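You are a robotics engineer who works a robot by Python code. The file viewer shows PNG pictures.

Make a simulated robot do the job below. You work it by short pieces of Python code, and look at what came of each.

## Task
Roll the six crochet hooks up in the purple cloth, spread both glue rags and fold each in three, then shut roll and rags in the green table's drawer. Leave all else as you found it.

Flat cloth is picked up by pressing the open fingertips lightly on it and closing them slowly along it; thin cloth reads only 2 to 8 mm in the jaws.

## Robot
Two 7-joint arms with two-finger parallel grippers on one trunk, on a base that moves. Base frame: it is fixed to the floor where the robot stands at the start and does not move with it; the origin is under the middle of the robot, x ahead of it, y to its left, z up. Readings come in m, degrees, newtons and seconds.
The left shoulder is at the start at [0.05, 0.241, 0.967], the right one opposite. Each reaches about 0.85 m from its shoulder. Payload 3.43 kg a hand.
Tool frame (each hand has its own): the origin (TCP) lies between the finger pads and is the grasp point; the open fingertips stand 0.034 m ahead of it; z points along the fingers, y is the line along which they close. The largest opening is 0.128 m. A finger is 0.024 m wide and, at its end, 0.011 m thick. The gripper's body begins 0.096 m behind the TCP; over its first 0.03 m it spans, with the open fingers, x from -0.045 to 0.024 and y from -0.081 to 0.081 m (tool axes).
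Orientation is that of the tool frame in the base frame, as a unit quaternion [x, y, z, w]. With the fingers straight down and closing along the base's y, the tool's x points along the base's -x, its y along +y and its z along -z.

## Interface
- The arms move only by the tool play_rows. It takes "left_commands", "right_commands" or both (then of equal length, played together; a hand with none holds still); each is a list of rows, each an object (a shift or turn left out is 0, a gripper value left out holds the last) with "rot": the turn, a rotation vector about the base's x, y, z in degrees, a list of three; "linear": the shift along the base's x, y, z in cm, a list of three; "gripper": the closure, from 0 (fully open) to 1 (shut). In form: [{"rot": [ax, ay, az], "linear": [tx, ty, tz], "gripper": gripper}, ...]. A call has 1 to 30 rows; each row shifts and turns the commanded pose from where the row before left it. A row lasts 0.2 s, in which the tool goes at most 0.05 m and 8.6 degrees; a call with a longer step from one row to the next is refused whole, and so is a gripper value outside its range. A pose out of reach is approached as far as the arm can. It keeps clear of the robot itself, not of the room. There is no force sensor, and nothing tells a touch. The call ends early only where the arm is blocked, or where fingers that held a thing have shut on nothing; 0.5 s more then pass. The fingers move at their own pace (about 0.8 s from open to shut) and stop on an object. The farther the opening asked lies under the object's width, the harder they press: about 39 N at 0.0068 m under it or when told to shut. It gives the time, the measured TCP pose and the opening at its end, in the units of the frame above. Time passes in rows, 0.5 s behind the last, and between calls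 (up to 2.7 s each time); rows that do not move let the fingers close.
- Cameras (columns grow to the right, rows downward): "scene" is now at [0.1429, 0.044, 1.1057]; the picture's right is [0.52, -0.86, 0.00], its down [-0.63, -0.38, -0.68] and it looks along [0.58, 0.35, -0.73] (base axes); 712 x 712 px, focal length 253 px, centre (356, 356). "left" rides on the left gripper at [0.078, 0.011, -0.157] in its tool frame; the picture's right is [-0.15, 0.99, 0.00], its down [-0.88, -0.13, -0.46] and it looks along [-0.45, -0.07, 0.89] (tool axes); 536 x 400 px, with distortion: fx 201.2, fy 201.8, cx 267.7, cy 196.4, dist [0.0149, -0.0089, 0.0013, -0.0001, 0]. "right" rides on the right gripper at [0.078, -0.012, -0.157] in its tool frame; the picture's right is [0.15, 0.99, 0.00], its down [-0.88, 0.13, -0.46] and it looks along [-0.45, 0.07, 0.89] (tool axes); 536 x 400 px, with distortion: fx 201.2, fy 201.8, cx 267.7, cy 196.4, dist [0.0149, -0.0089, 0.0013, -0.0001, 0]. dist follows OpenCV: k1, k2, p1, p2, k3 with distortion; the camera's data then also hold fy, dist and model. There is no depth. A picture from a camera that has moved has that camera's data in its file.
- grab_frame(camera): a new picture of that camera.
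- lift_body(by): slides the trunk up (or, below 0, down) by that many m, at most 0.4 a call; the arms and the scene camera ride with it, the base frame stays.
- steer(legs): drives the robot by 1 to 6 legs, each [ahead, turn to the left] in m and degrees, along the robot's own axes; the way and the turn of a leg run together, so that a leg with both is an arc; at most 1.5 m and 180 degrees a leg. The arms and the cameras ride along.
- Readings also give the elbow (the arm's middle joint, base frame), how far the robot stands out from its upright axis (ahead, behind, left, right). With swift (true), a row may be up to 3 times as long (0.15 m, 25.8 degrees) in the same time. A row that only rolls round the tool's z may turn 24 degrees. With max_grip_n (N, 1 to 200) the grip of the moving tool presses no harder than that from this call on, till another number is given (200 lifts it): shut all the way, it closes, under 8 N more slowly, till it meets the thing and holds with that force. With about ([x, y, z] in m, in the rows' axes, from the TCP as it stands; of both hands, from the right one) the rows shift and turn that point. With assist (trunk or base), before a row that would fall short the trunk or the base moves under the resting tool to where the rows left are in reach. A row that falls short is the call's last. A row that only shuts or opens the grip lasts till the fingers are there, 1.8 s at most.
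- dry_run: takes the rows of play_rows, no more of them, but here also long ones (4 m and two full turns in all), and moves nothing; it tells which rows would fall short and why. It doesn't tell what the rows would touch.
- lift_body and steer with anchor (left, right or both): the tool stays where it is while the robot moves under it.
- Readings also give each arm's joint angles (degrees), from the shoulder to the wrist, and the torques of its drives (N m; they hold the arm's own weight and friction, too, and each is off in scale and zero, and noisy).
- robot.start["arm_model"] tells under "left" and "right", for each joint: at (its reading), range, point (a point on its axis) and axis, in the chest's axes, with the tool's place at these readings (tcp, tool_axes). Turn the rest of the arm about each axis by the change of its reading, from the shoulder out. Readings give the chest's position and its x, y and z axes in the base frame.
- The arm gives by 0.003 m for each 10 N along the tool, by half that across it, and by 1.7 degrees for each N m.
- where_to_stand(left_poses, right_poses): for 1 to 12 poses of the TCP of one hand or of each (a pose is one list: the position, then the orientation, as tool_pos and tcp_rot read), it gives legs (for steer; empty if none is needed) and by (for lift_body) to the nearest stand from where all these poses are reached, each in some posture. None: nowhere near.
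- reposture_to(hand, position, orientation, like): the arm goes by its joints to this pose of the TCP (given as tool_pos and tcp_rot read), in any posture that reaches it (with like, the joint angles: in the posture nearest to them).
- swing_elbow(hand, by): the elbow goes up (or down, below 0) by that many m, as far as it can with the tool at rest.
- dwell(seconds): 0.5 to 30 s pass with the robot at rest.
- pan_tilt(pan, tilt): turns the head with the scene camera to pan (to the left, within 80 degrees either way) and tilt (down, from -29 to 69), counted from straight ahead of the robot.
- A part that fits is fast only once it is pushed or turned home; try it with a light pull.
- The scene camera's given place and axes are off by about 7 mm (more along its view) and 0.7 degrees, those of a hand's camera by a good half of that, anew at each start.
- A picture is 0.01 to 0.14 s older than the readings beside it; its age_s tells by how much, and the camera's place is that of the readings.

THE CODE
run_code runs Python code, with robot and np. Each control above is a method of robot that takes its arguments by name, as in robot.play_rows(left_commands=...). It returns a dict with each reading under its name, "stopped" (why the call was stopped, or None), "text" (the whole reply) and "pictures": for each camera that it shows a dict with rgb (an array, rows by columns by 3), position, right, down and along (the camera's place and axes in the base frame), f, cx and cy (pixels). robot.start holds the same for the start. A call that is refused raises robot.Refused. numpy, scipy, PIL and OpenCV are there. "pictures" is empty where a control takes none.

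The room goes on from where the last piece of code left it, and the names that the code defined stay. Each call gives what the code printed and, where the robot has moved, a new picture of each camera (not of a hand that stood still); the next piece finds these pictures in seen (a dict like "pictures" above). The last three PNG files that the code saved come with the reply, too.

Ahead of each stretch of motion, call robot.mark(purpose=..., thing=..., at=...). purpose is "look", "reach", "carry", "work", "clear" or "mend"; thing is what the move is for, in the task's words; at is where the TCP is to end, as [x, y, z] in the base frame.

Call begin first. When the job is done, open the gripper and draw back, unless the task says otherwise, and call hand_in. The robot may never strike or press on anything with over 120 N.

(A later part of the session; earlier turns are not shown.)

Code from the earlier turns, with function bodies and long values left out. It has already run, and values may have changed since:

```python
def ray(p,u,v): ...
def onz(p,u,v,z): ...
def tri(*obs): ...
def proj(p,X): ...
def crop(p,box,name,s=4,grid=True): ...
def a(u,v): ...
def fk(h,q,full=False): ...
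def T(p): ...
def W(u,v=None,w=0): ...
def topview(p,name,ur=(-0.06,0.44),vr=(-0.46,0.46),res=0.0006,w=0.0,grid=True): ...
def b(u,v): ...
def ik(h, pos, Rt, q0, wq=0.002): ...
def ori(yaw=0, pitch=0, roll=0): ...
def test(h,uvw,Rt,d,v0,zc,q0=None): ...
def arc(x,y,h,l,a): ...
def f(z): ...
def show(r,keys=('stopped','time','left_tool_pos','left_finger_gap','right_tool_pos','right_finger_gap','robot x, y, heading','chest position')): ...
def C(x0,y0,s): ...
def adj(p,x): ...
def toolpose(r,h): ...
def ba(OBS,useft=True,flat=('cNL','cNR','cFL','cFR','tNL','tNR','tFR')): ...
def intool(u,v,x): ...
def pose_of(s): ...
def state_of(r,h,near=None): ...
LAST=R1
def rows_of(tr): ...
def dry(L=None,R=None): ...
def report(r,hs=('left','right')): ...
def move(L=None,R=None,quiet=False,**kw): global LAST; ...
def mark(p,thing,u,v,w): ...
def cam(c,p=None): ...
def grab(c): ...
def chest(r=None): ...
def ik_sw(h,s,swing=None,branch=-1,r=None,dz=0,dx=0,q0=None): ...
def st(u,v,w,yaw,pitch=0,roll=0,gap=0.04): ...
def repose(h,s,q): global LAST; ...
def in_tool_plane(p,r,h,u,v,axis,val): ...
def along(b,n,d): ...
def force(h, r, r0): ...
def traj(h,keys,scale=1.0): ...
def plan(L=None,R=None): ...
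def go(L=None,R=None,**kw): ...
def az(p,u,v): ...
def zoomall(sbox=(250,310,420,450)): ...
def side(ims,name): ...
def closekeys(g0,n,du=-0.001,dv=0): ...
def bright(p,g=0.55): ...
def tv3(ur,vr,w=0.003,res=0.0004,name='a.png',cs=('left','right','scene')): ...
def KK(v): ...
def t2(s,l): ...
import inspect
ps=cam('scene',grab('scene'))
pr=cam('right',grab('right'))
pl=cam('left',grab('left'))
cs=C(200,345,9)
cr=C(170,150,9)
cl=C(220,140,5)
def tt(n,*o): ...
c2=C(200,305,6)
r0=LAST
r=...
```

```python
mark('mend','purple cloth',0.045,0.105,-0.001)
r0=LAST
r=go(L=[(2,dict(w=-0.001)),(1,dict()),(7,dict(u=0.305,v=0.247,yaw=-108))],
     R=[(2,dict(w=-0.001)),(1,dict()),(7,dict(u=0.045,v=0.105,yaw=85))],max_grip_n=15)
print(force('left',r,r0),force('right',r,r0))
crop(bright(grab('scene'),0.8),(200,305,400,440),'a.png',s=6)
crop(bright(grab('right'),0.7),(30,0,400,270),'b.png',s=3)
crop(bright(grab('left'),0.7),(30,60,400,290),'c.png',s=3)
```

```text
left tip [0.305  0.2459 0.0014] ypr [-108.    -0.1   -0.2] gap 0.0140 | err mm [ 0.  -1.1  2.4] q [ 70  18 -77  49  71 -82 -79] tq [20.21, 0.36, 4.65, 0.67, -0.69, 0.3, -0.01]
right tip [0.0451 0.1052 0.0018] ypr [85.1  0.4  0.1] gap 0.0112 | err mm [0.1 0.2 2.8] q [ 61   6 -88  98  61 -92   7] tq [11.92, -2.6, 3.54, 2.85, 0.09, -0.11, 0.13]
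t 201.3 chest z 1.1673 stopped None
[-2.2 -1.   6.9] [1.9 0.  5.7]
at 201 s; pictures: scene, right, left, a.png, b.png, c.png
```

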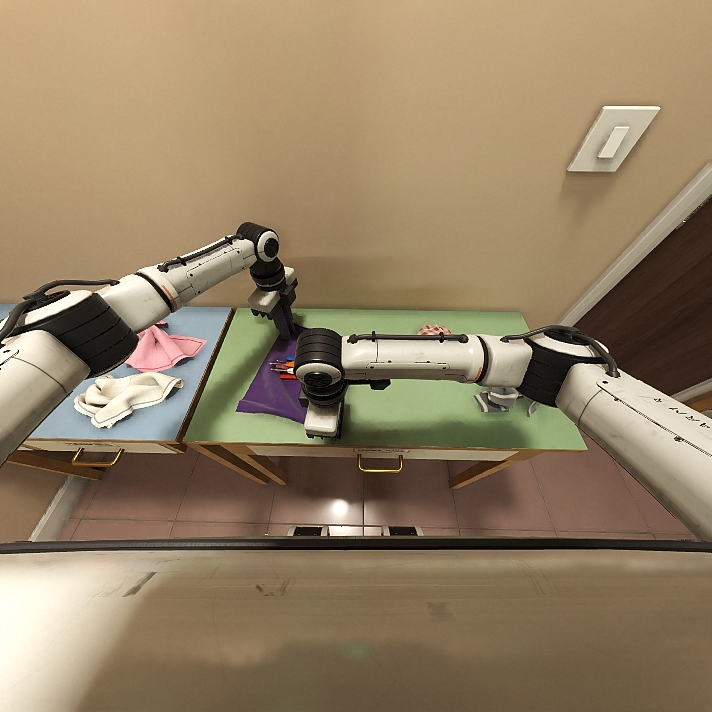

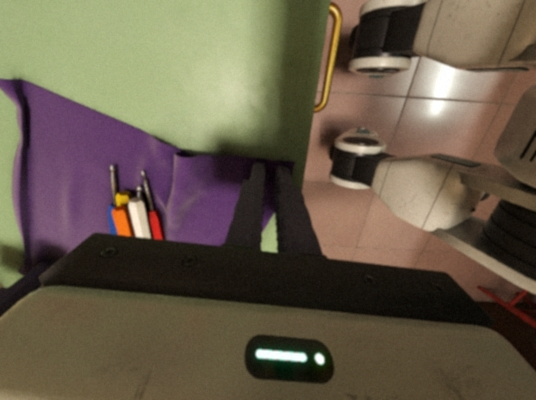

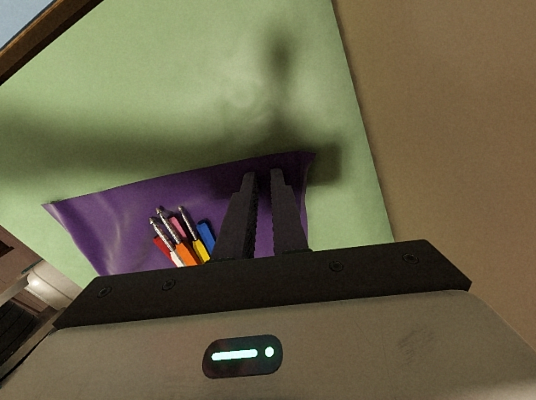

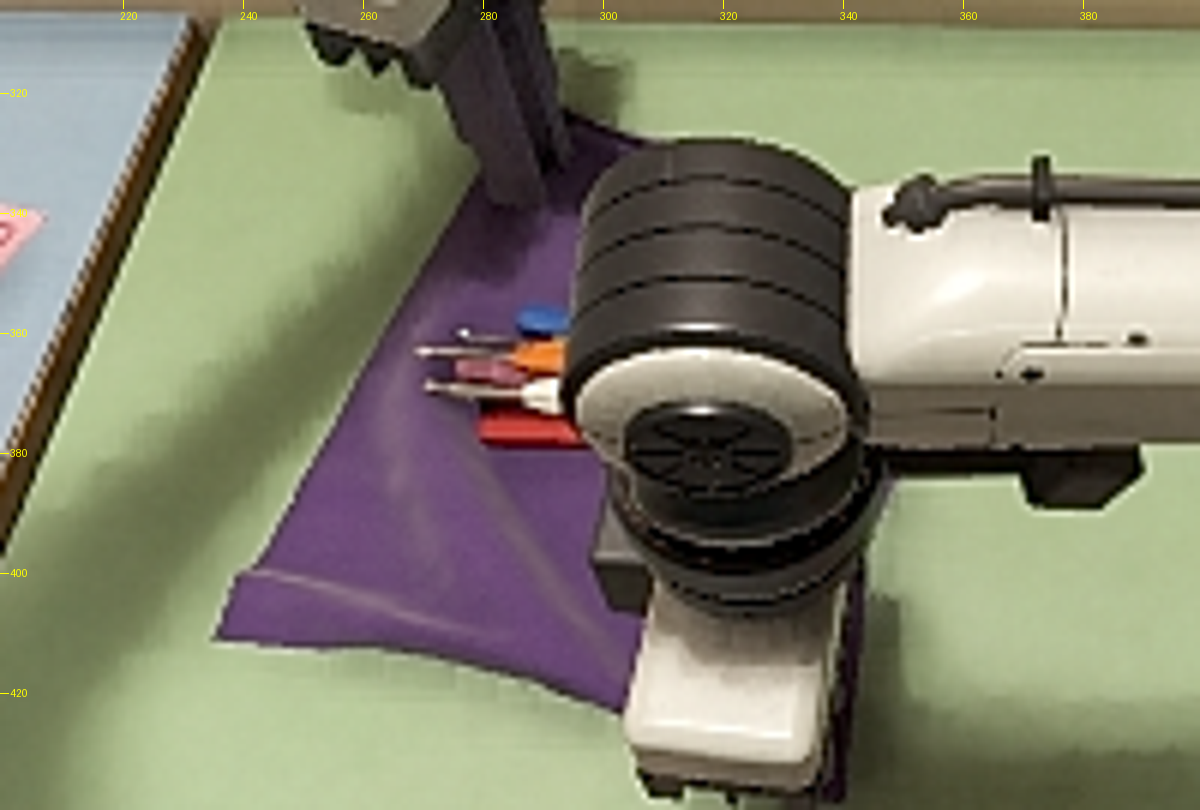

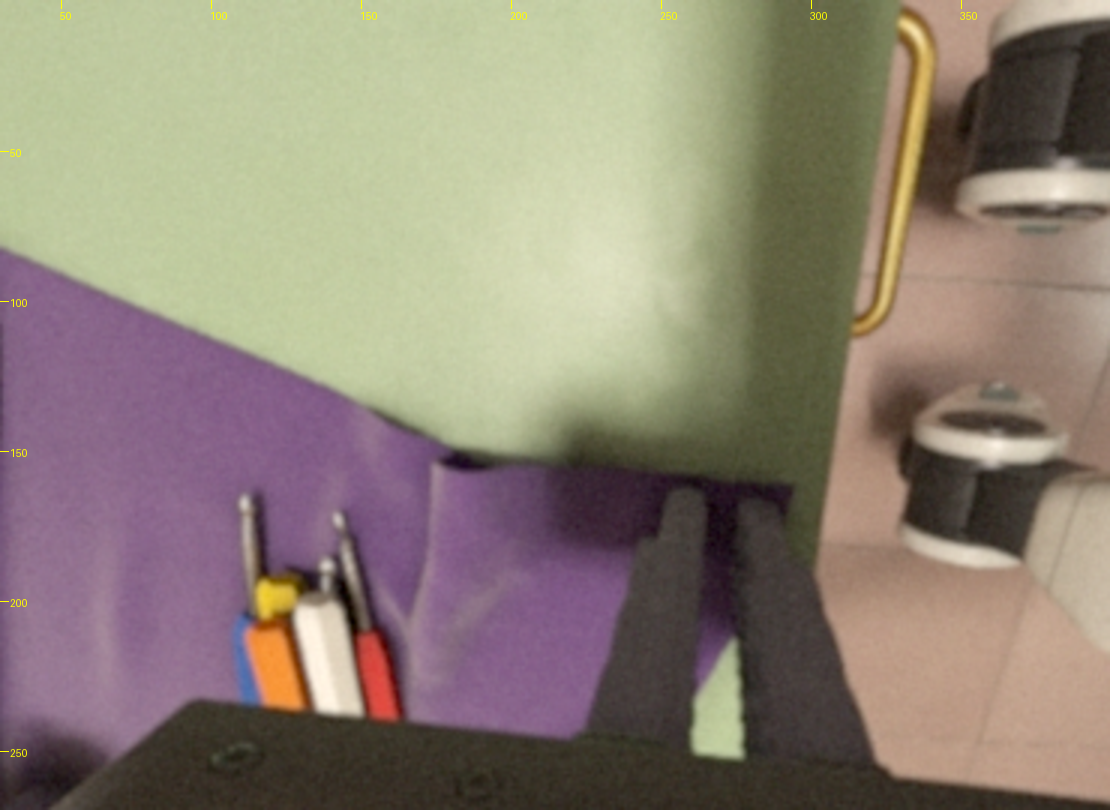

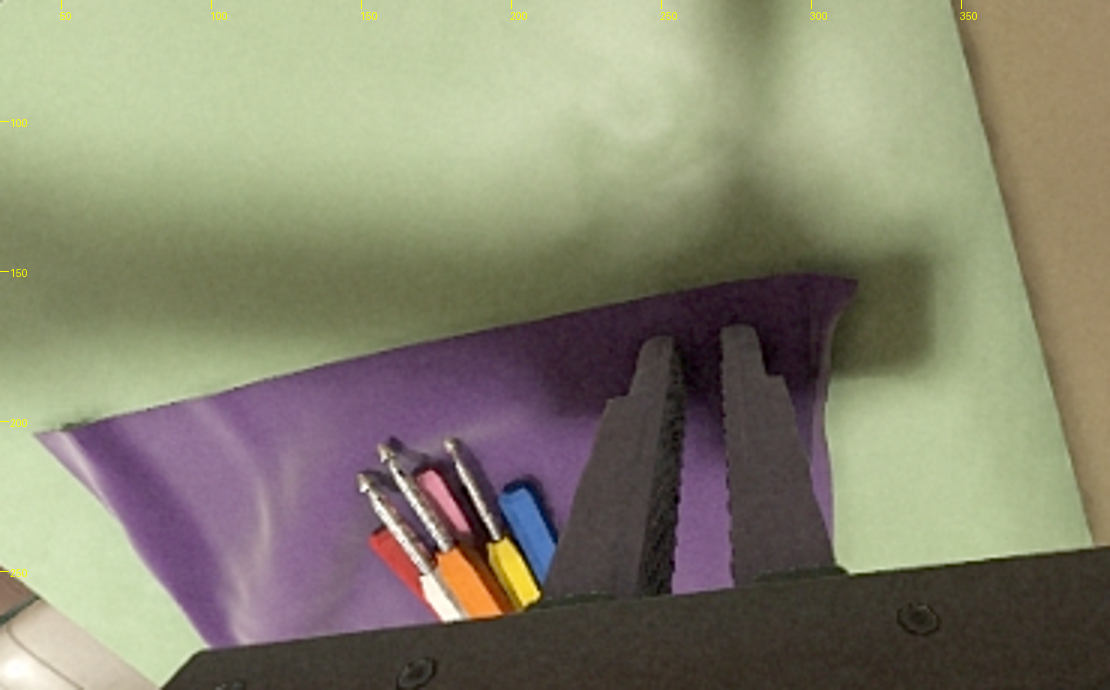

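```python
mark('mend','purple cloth',0.066,0.063,-0.001)
r=go(L=[(7,dict(u=0.287,v=0.264,yaw=-92))],
     R=[(7,dict(u=0.066,v=0.064,yaw=92))],max_grip_n=15)
print(force('left',r,r0),force('right',r,r0))
tv3((0.0,0.42),(-0.05,0.40),w=0.002,res=0.0007)
```

```text
left tip [0.2878 0.2631 0.0014] ypr [-92.1  -0.   -0.2] gap 0.0140 | err mm [ 0.8 -0.9  2.4] q [ 69  23 -77  58  72 -83 -60] tq [18.54, 0.73, 5.3, 1.23, -0.24, -0.44, -0.03]
right tip [0.0655 0.064  0.0017] ypr [92.   0.1  0.1] gap 0.0112 | err mm [-0.5  0.   2.7] q [ 63  13 -88 101  63 -90  -4] tq [13.58, -0.92, 3.55, 1.81, -0.18, -0.2, 0.03]
t 203.1 chest z 1.167 stopped None
[ 1.4 -1.   6.4] [-1.1  2.2  5. ]
at 203 s; pictures: scene, right, left, a.png
```

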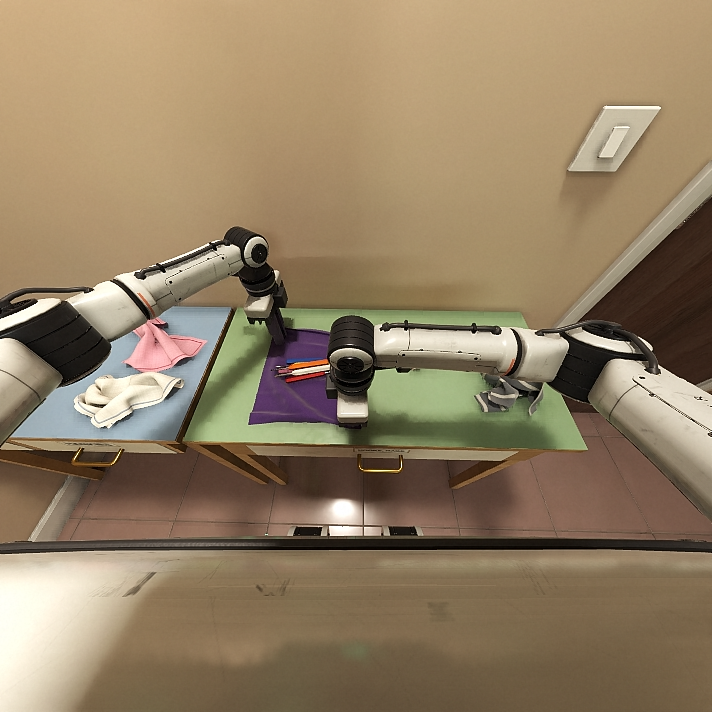

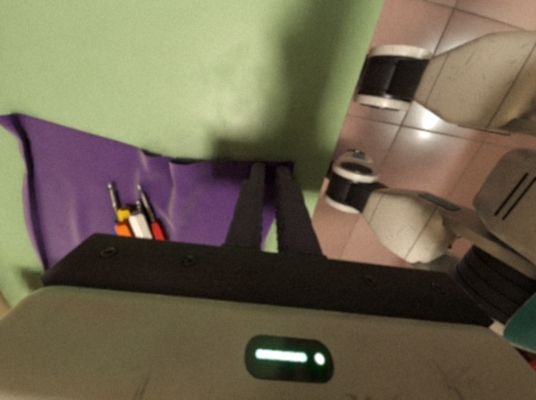

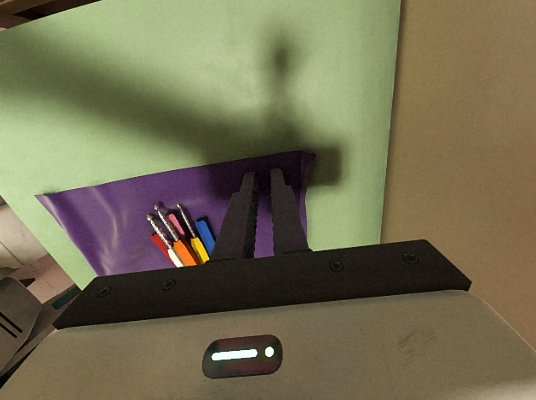

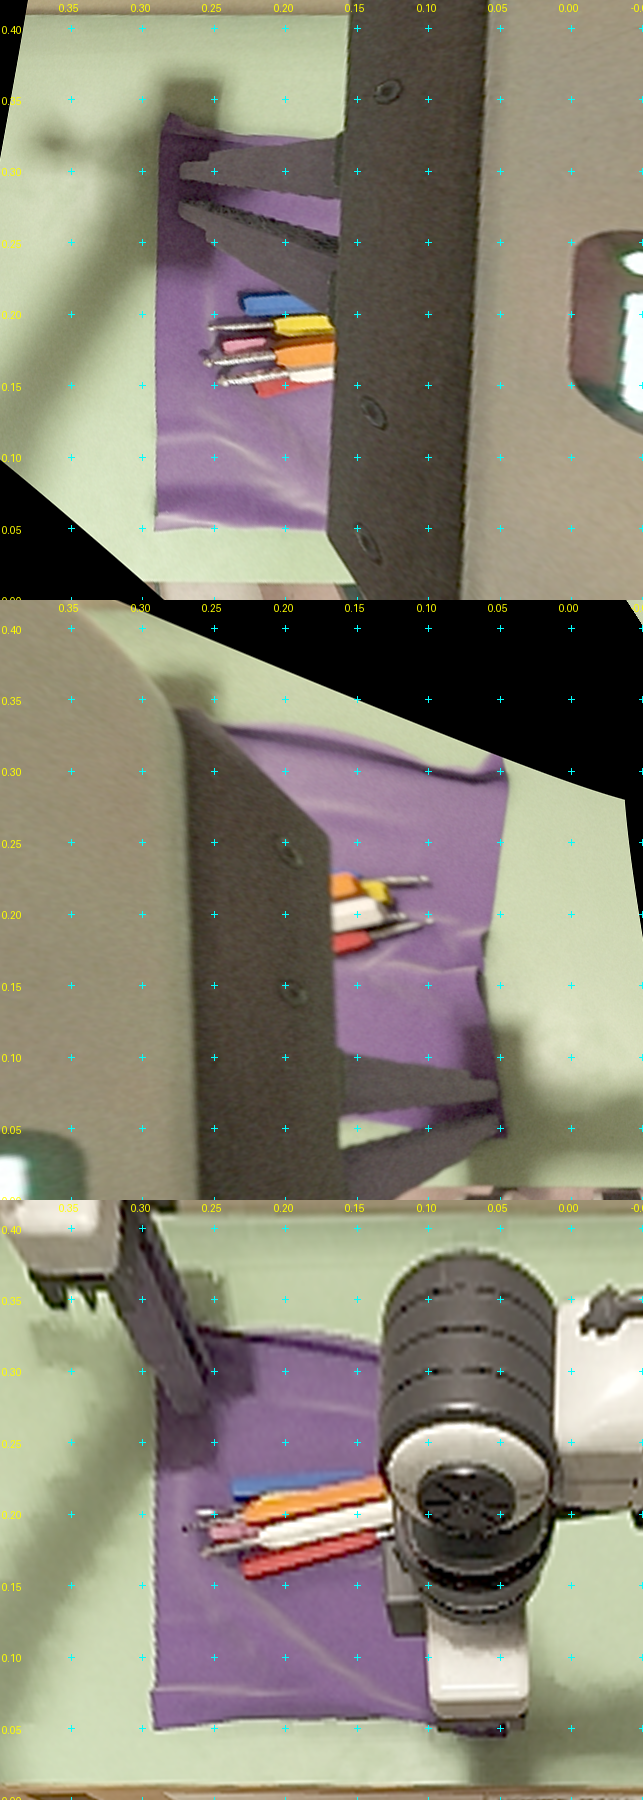

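```python
mark('reach','crochet hooks',0.193,0.175,0.0035)
r=go(L=[(2,dict(w=0.03,gap=0.03)),(3,dict(u=0.21,v=0.195,w=0.052,yaw=-80,gap=0.082)),(2,dict(u=0.193,v=0.175,w=0.035,yaw=-78))],max_grip_n=15)
crop(bright(grab('left'),0.7),(130,80,400,270),'c.png',s=4)
p=cam('left',grab('left'))
topview(bright(p,0.7),'a.png',ur=(0.1,0.3),vr=(0.05,0.30),res=0.0003,w=0.008)
```

```text
left tip [0.193  0.1756 0.0349] ypr [-77.9   0.1  -0.3] gap 0.0822 | err mm [-0.   0.6 -0.1] q [ 67  26 -78  88  69 -91 -20] tq [18.96, -0.74, 8.78, 1.63, -0.07, 0.06, -0.13]
t 205.0 chest z 1.1664 stopped None
at 205 s; pictures: scene, left, c.png, a.png
```

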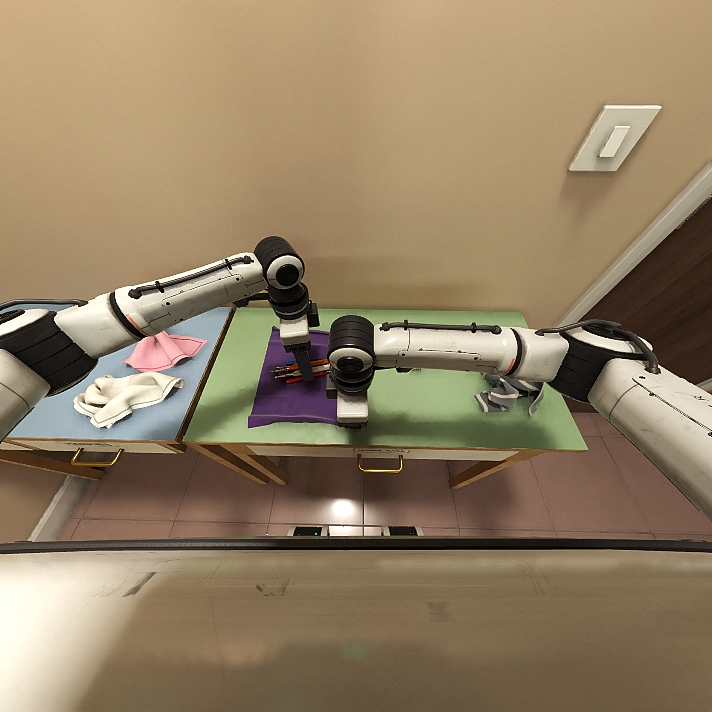

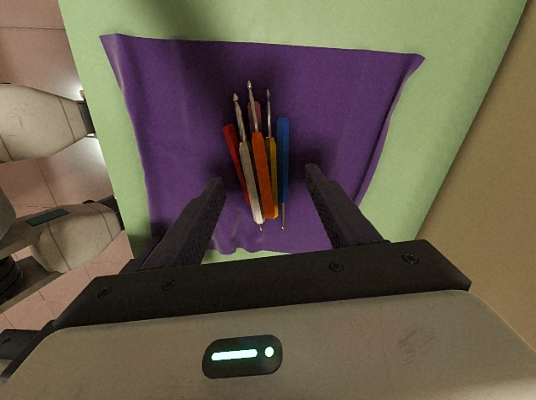

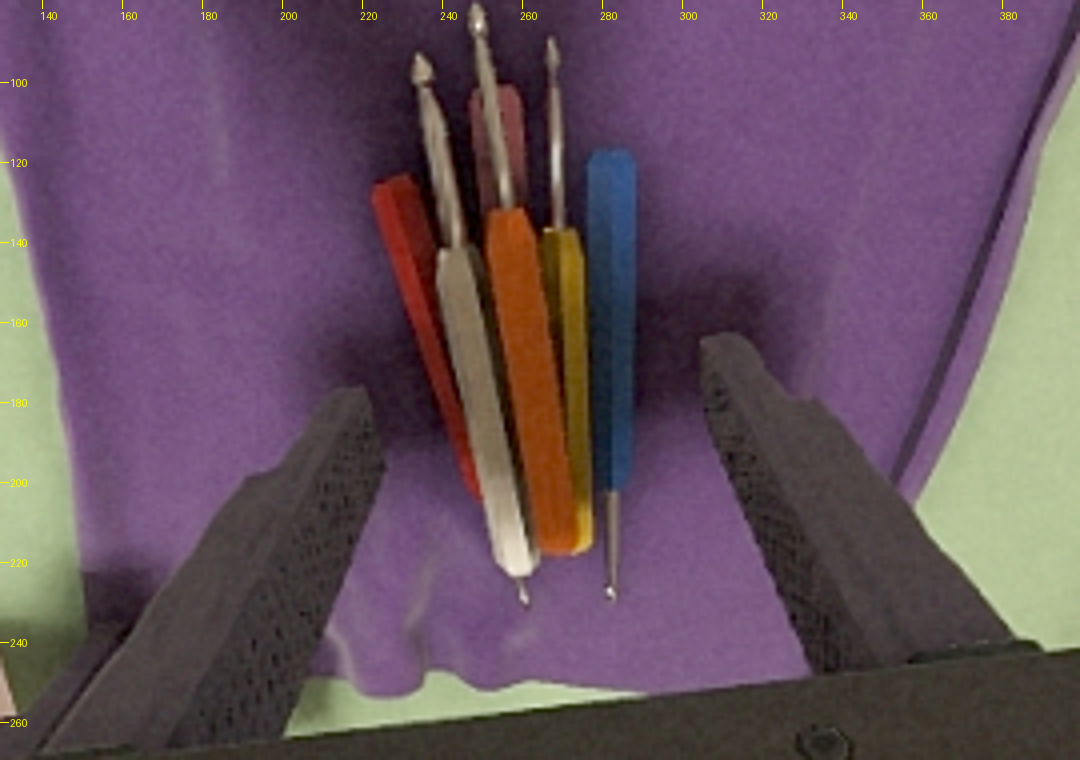

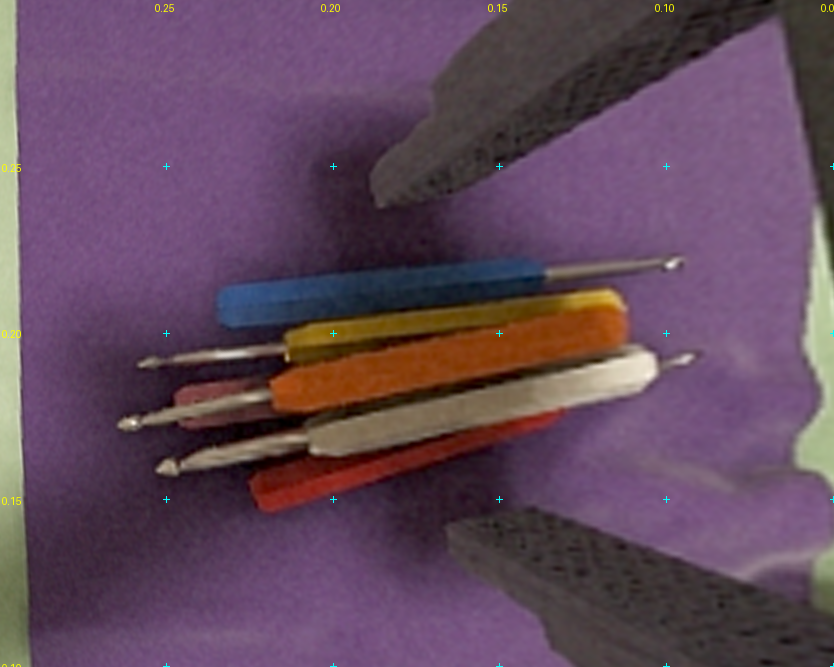

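```python
mark('mend','crochet hooks',0.206,0.181,0.0035)
r=go(L=[(3,dict(u=0.191,v=0.181,w=0.0035)),(4,dict(u=0.197,gap=0.056,yaw=-82)),(6,dict(u=0.206,gap=0.044,yaw=-92))],max_grip_n=4)
crop(bright(grab('left'),0.7),(130,50,400,270),'c.png',s=4)
p=cam('left',grab('left'))
topview(bright(p,0.7),'a.png',ur=(0.03,0.36),vr=(0.03,0.32),res=0.00035,w=0.004)
```

```text
left tip [0.2063 0.1819 0.003 ] ypr [-92.2   0.1  -0.1] gap 0.0489 | err mm [ 0.3  0.9 -0.5] q [ 65  25 -80  82  68 -86 -38] tq [21.14, -0.92, 8.72, 1.78, -0.13, -0.22, -0.11]
t 208.1 chest z 1.1664 stopped None
at 208 s; pictures: scene, left, c.png, a.png
```

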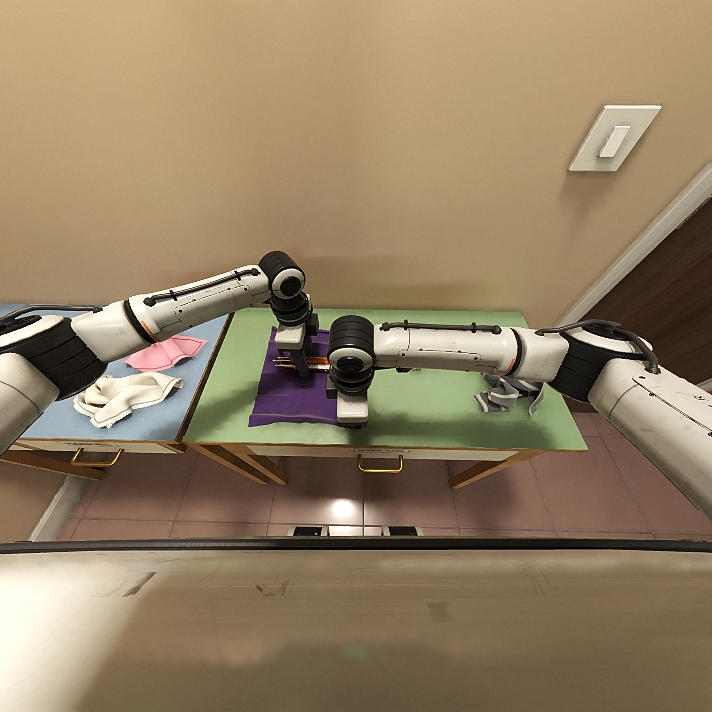

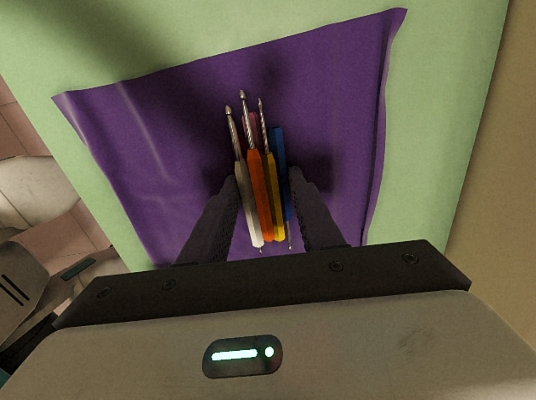

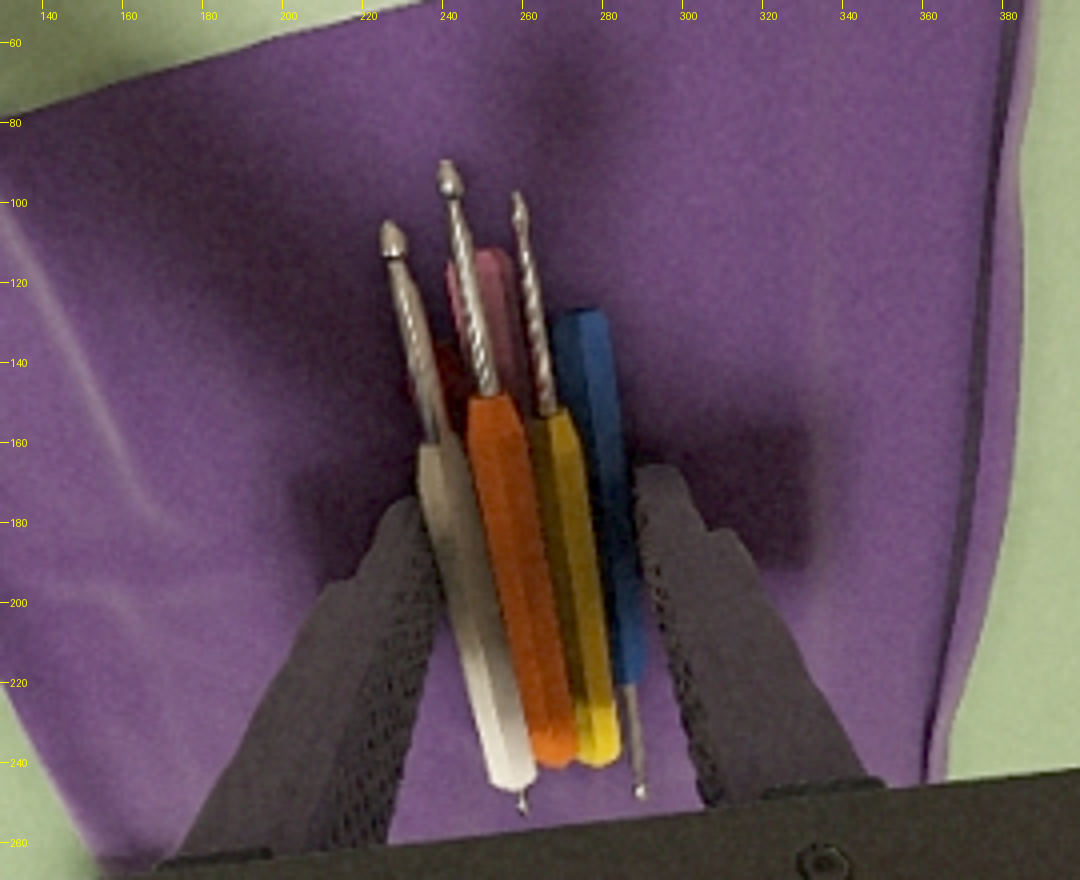

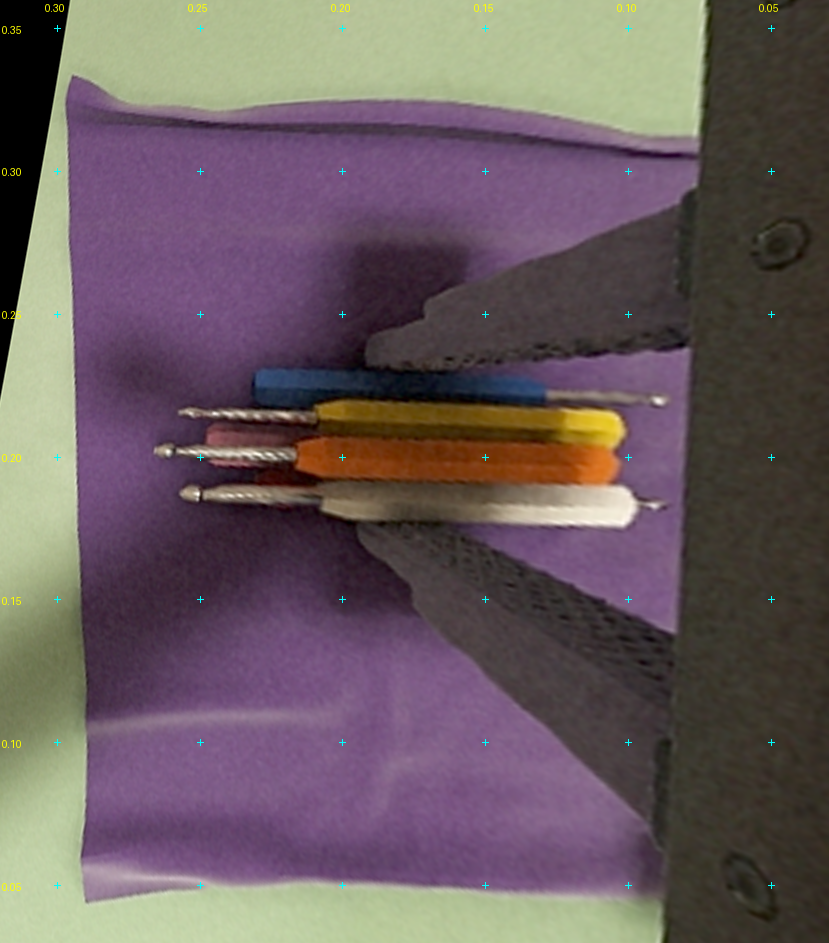

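```python
mark('reach','purple cloth',0.315,0.255,0.03)
KL=[(2,dict(gap=0.062,du=-0.001)),(3,dict(w=0.05)),(4,dict(u=0.305,v=0.25,w=0.045,yaw=-90,pitch=6,gap=0.026)),(2,dict(u=0.315,v=0.255,w=0.028))]
KR=[(2,dict(w=0.012)),(3,dict(w=0.05,u=0.11,v=0.045)),(4,dict(u=0.295,v=0.075,w=0.045,yaw=88,pitch=6,roll=3,gap=0.026)),(2,dict(u=0.306,v=0.085,w=0.028))]
dry(L=KL,R=KR)
r=go(L=KL,R=KR,max_grip_n=15)
tv3((0.13,0.38),(0.0,0.34),w=0.002,res=0.0004,cs=('left','right'))
crop(bright(grab('left'),0.7),(130,80,400,270),'b.png',s=4)
crop(bright(grab('right'),0.7),(130,80,400,270),'c.png',s=4)
```

```text
14 rows: every row is in reach
left tip [0.3155 0.2553 0.0269] ypr [-90.2   6.   -0.2] gap 0.0270 | err mm [ 0.5  0.3 -1.1] q [ 71  24 -77  60  69 -80 -56] tq [23.92, -0.49, 7.58, 1.38, -0.14, -0.08, -0.11]
right tip [0.3052 0.0836 0.0287] ypr [88.1  6.2  2.9] gap 0.0270 | err mm [-0.8 -1.4  0.7] q [ 73  -5 -80  41  68 -78 -41] tq [19.53, -1.31, 3.25, 2.5, -0.21, 0.27, 0.14]
t 211.4 chest z 1.1671 stopped None
at 211 s; pictures: scene, right, left, a.png, b.png, c.png
```

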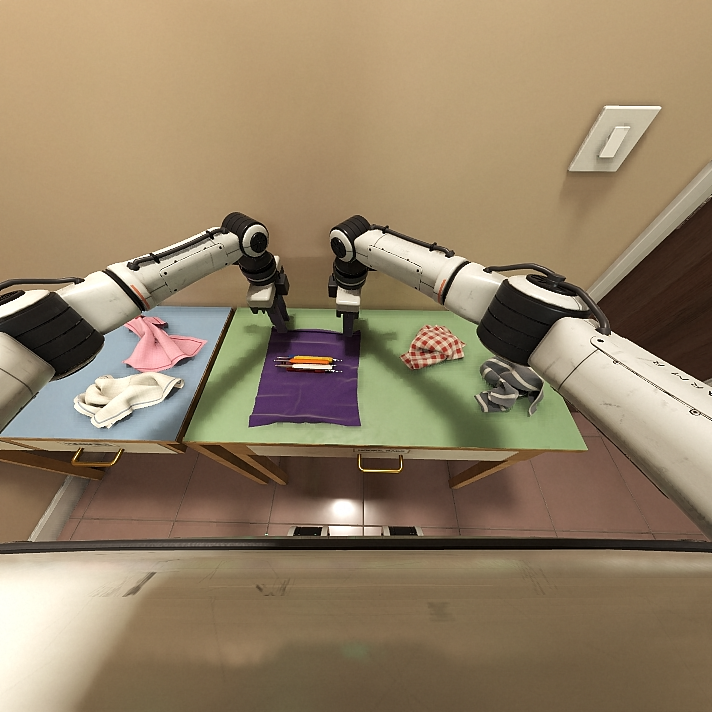

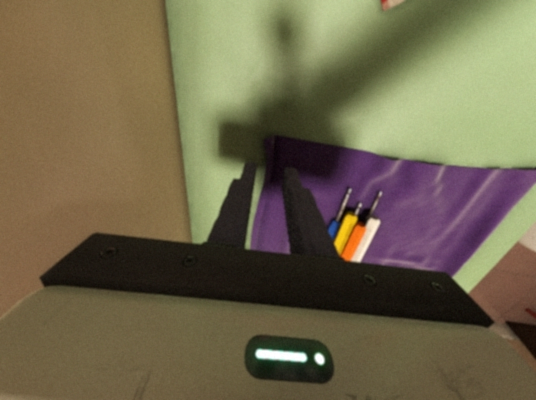

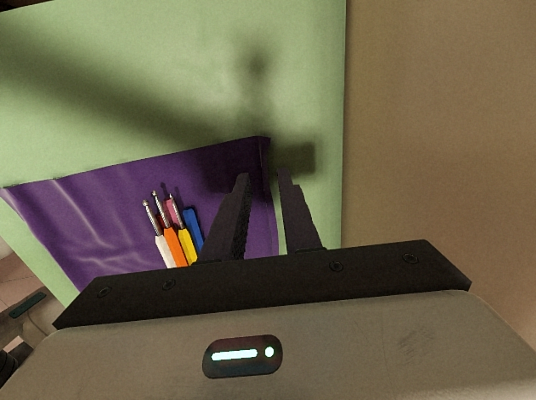

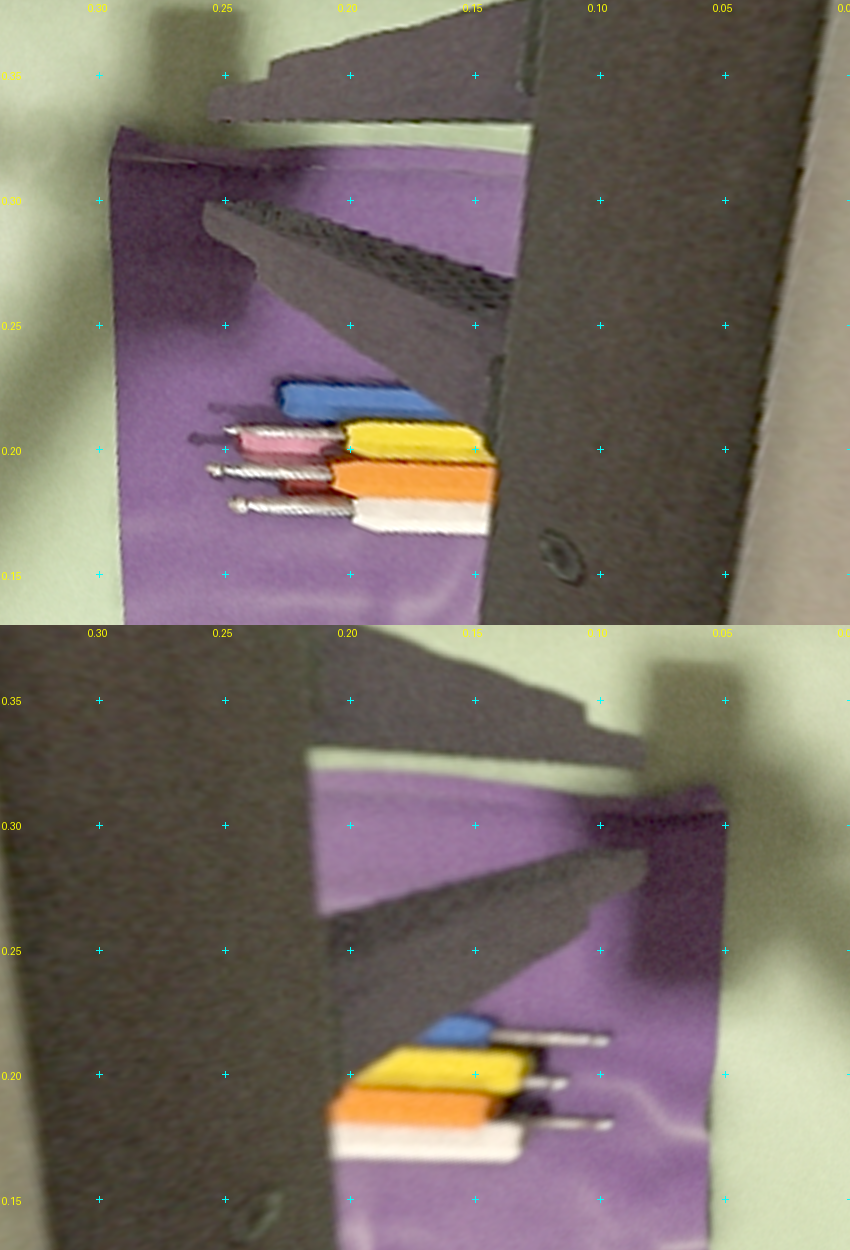

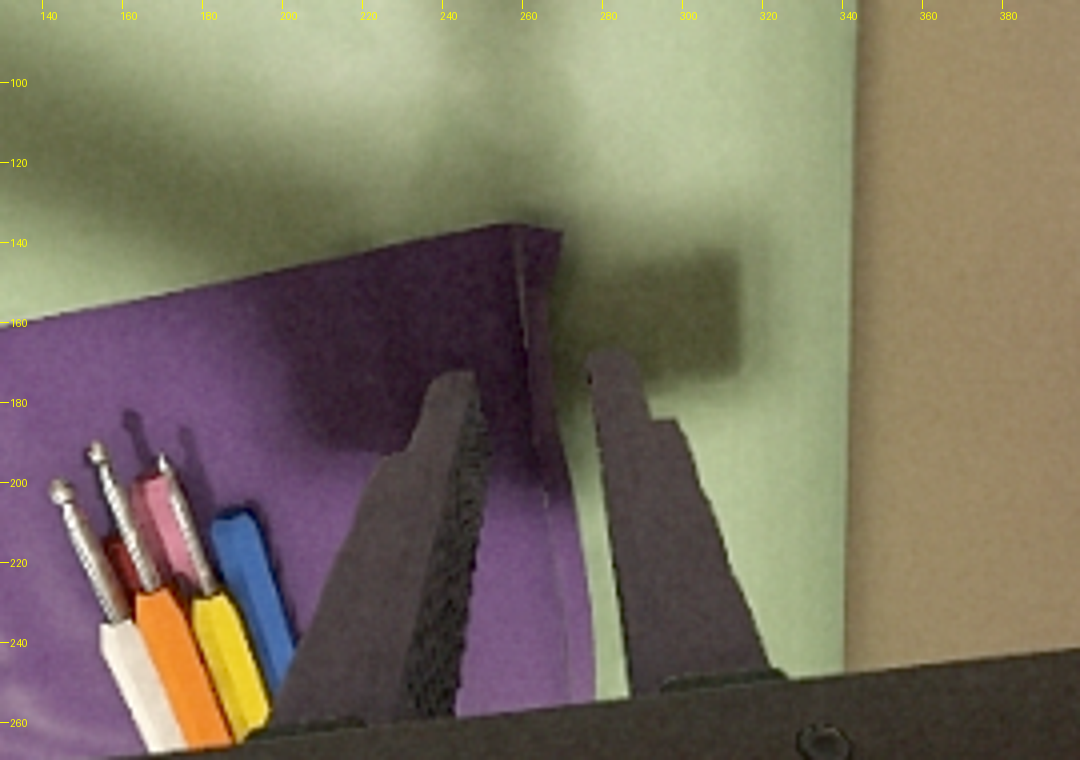

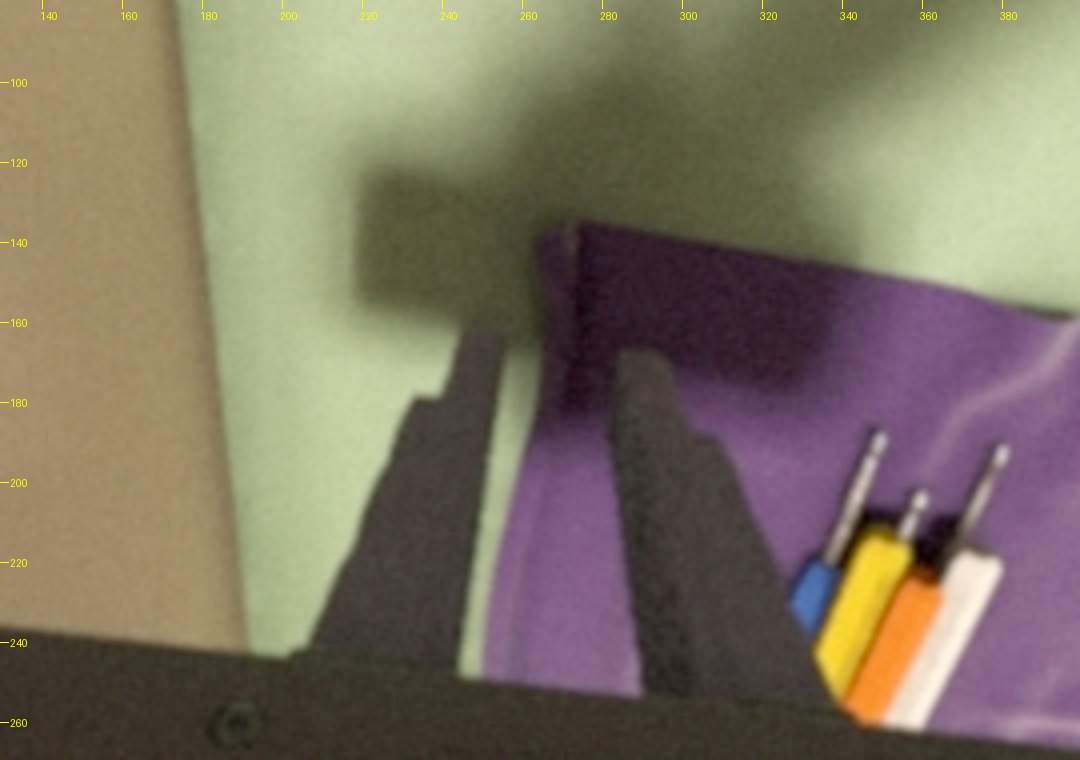

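```python
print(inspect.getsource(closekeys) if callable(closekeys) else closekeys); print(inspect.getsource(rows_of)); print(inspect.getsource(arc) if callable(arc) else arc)
def foldkeys(u0):
    return [(2,dict(u=u0,w=0.001)),(2,dict(u=0.300,w=0.035,pitch=10)),(2,dict(u=0.270,w=0.068,pitch=16)),(2,dict(u=0.232,w=0.081,pitch=24)),(2,dict(u=0.194,w=0.069,pitch=31)),(2,dict(u=0.172,w=0.043,pitch=37)),(3,dict(u=0.168,w=0.014,pitch=40))]
dry(L=foldkeys(0.311),R=foldkeys(0.3))
```

```text
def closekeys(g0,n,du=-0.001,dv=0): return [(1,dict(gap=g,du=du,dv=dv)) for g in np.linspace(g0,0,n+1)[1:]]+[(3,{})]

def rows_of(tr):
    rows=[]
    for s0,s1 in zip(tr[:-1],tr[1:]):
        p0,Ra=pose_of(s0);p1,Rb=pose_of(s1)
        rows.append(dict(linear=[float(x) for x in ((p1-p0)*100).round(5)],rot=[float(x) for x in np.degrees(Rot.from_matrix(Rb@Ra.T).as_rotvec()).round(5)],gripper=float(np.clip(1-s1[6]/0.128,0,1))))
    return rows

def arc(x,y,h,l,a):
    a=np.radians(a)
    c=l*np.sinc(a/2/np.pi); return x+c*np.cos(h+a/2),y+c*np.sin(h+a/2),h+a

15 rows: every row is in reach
at 211 s; pictures: scene
```

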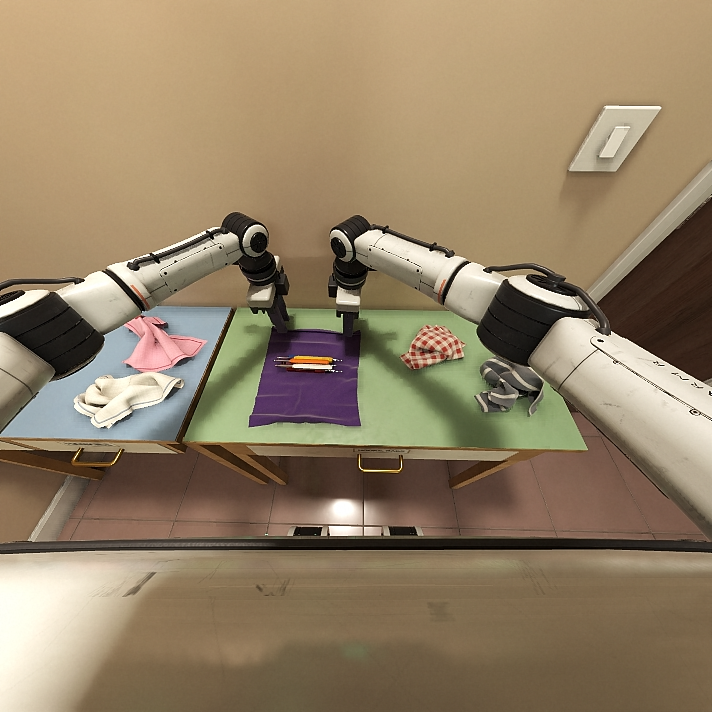

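```python
mark('reach','purple cloth',0.312,0.255,0.001)
def ck(g0,n,du,dw): return [(1,dict(gap=g,du=du,dw=dw)) for g in np.linspace(g0,0,n+1)[1:]]+[(3,{})]
r=go(L=[(3,dict(u=0.3175,w=0.0028,gap=0.021))]+ck(0.021,5,-0.0011,-0.0003),
     R=[(3,dict(u=0.3085,w=0.0012,gap=0.021))]+ck(0.021,5,-0.0011,-0.0003),max_grip_n=15)
crop(bright(grab('left'),0.6),(130,80,400,270),'b.png',s=4)
crop(bright(grab('right'),0.6),(130,80,400,270),'c.png',s=4)
crop(bright(grab('scene'),0.8),(230,305,390,435),'a.png',s=7)
```

```text
left tip [0.3125 0.2552 0.0028] ypr [-90.1   5.9  -0.1] gap 0.0065 | err mm [0.5 0.2 1.5] q [ 68  23 -77  59  68 -78 -56] tq [19.91, -0.19, 5.87, 0.88, -0.1, -0.46, -0.12]
right tip [0.3034 0.0845 0.0034] ypr [88.5  6.5  2.8] gap 0.0065 | err mm [ 0.4 -0.5  3.7] q [ 71  -7 -80  38  66 -76 -42] tq [15.9, -1.31, 2.46, 1.76, 0.01, -0.11, 0.1]
t 214.0 chest z 1.1671 stopped None
at 214 s; pictures: scene, right, left, b.png, c.png, a.png
```

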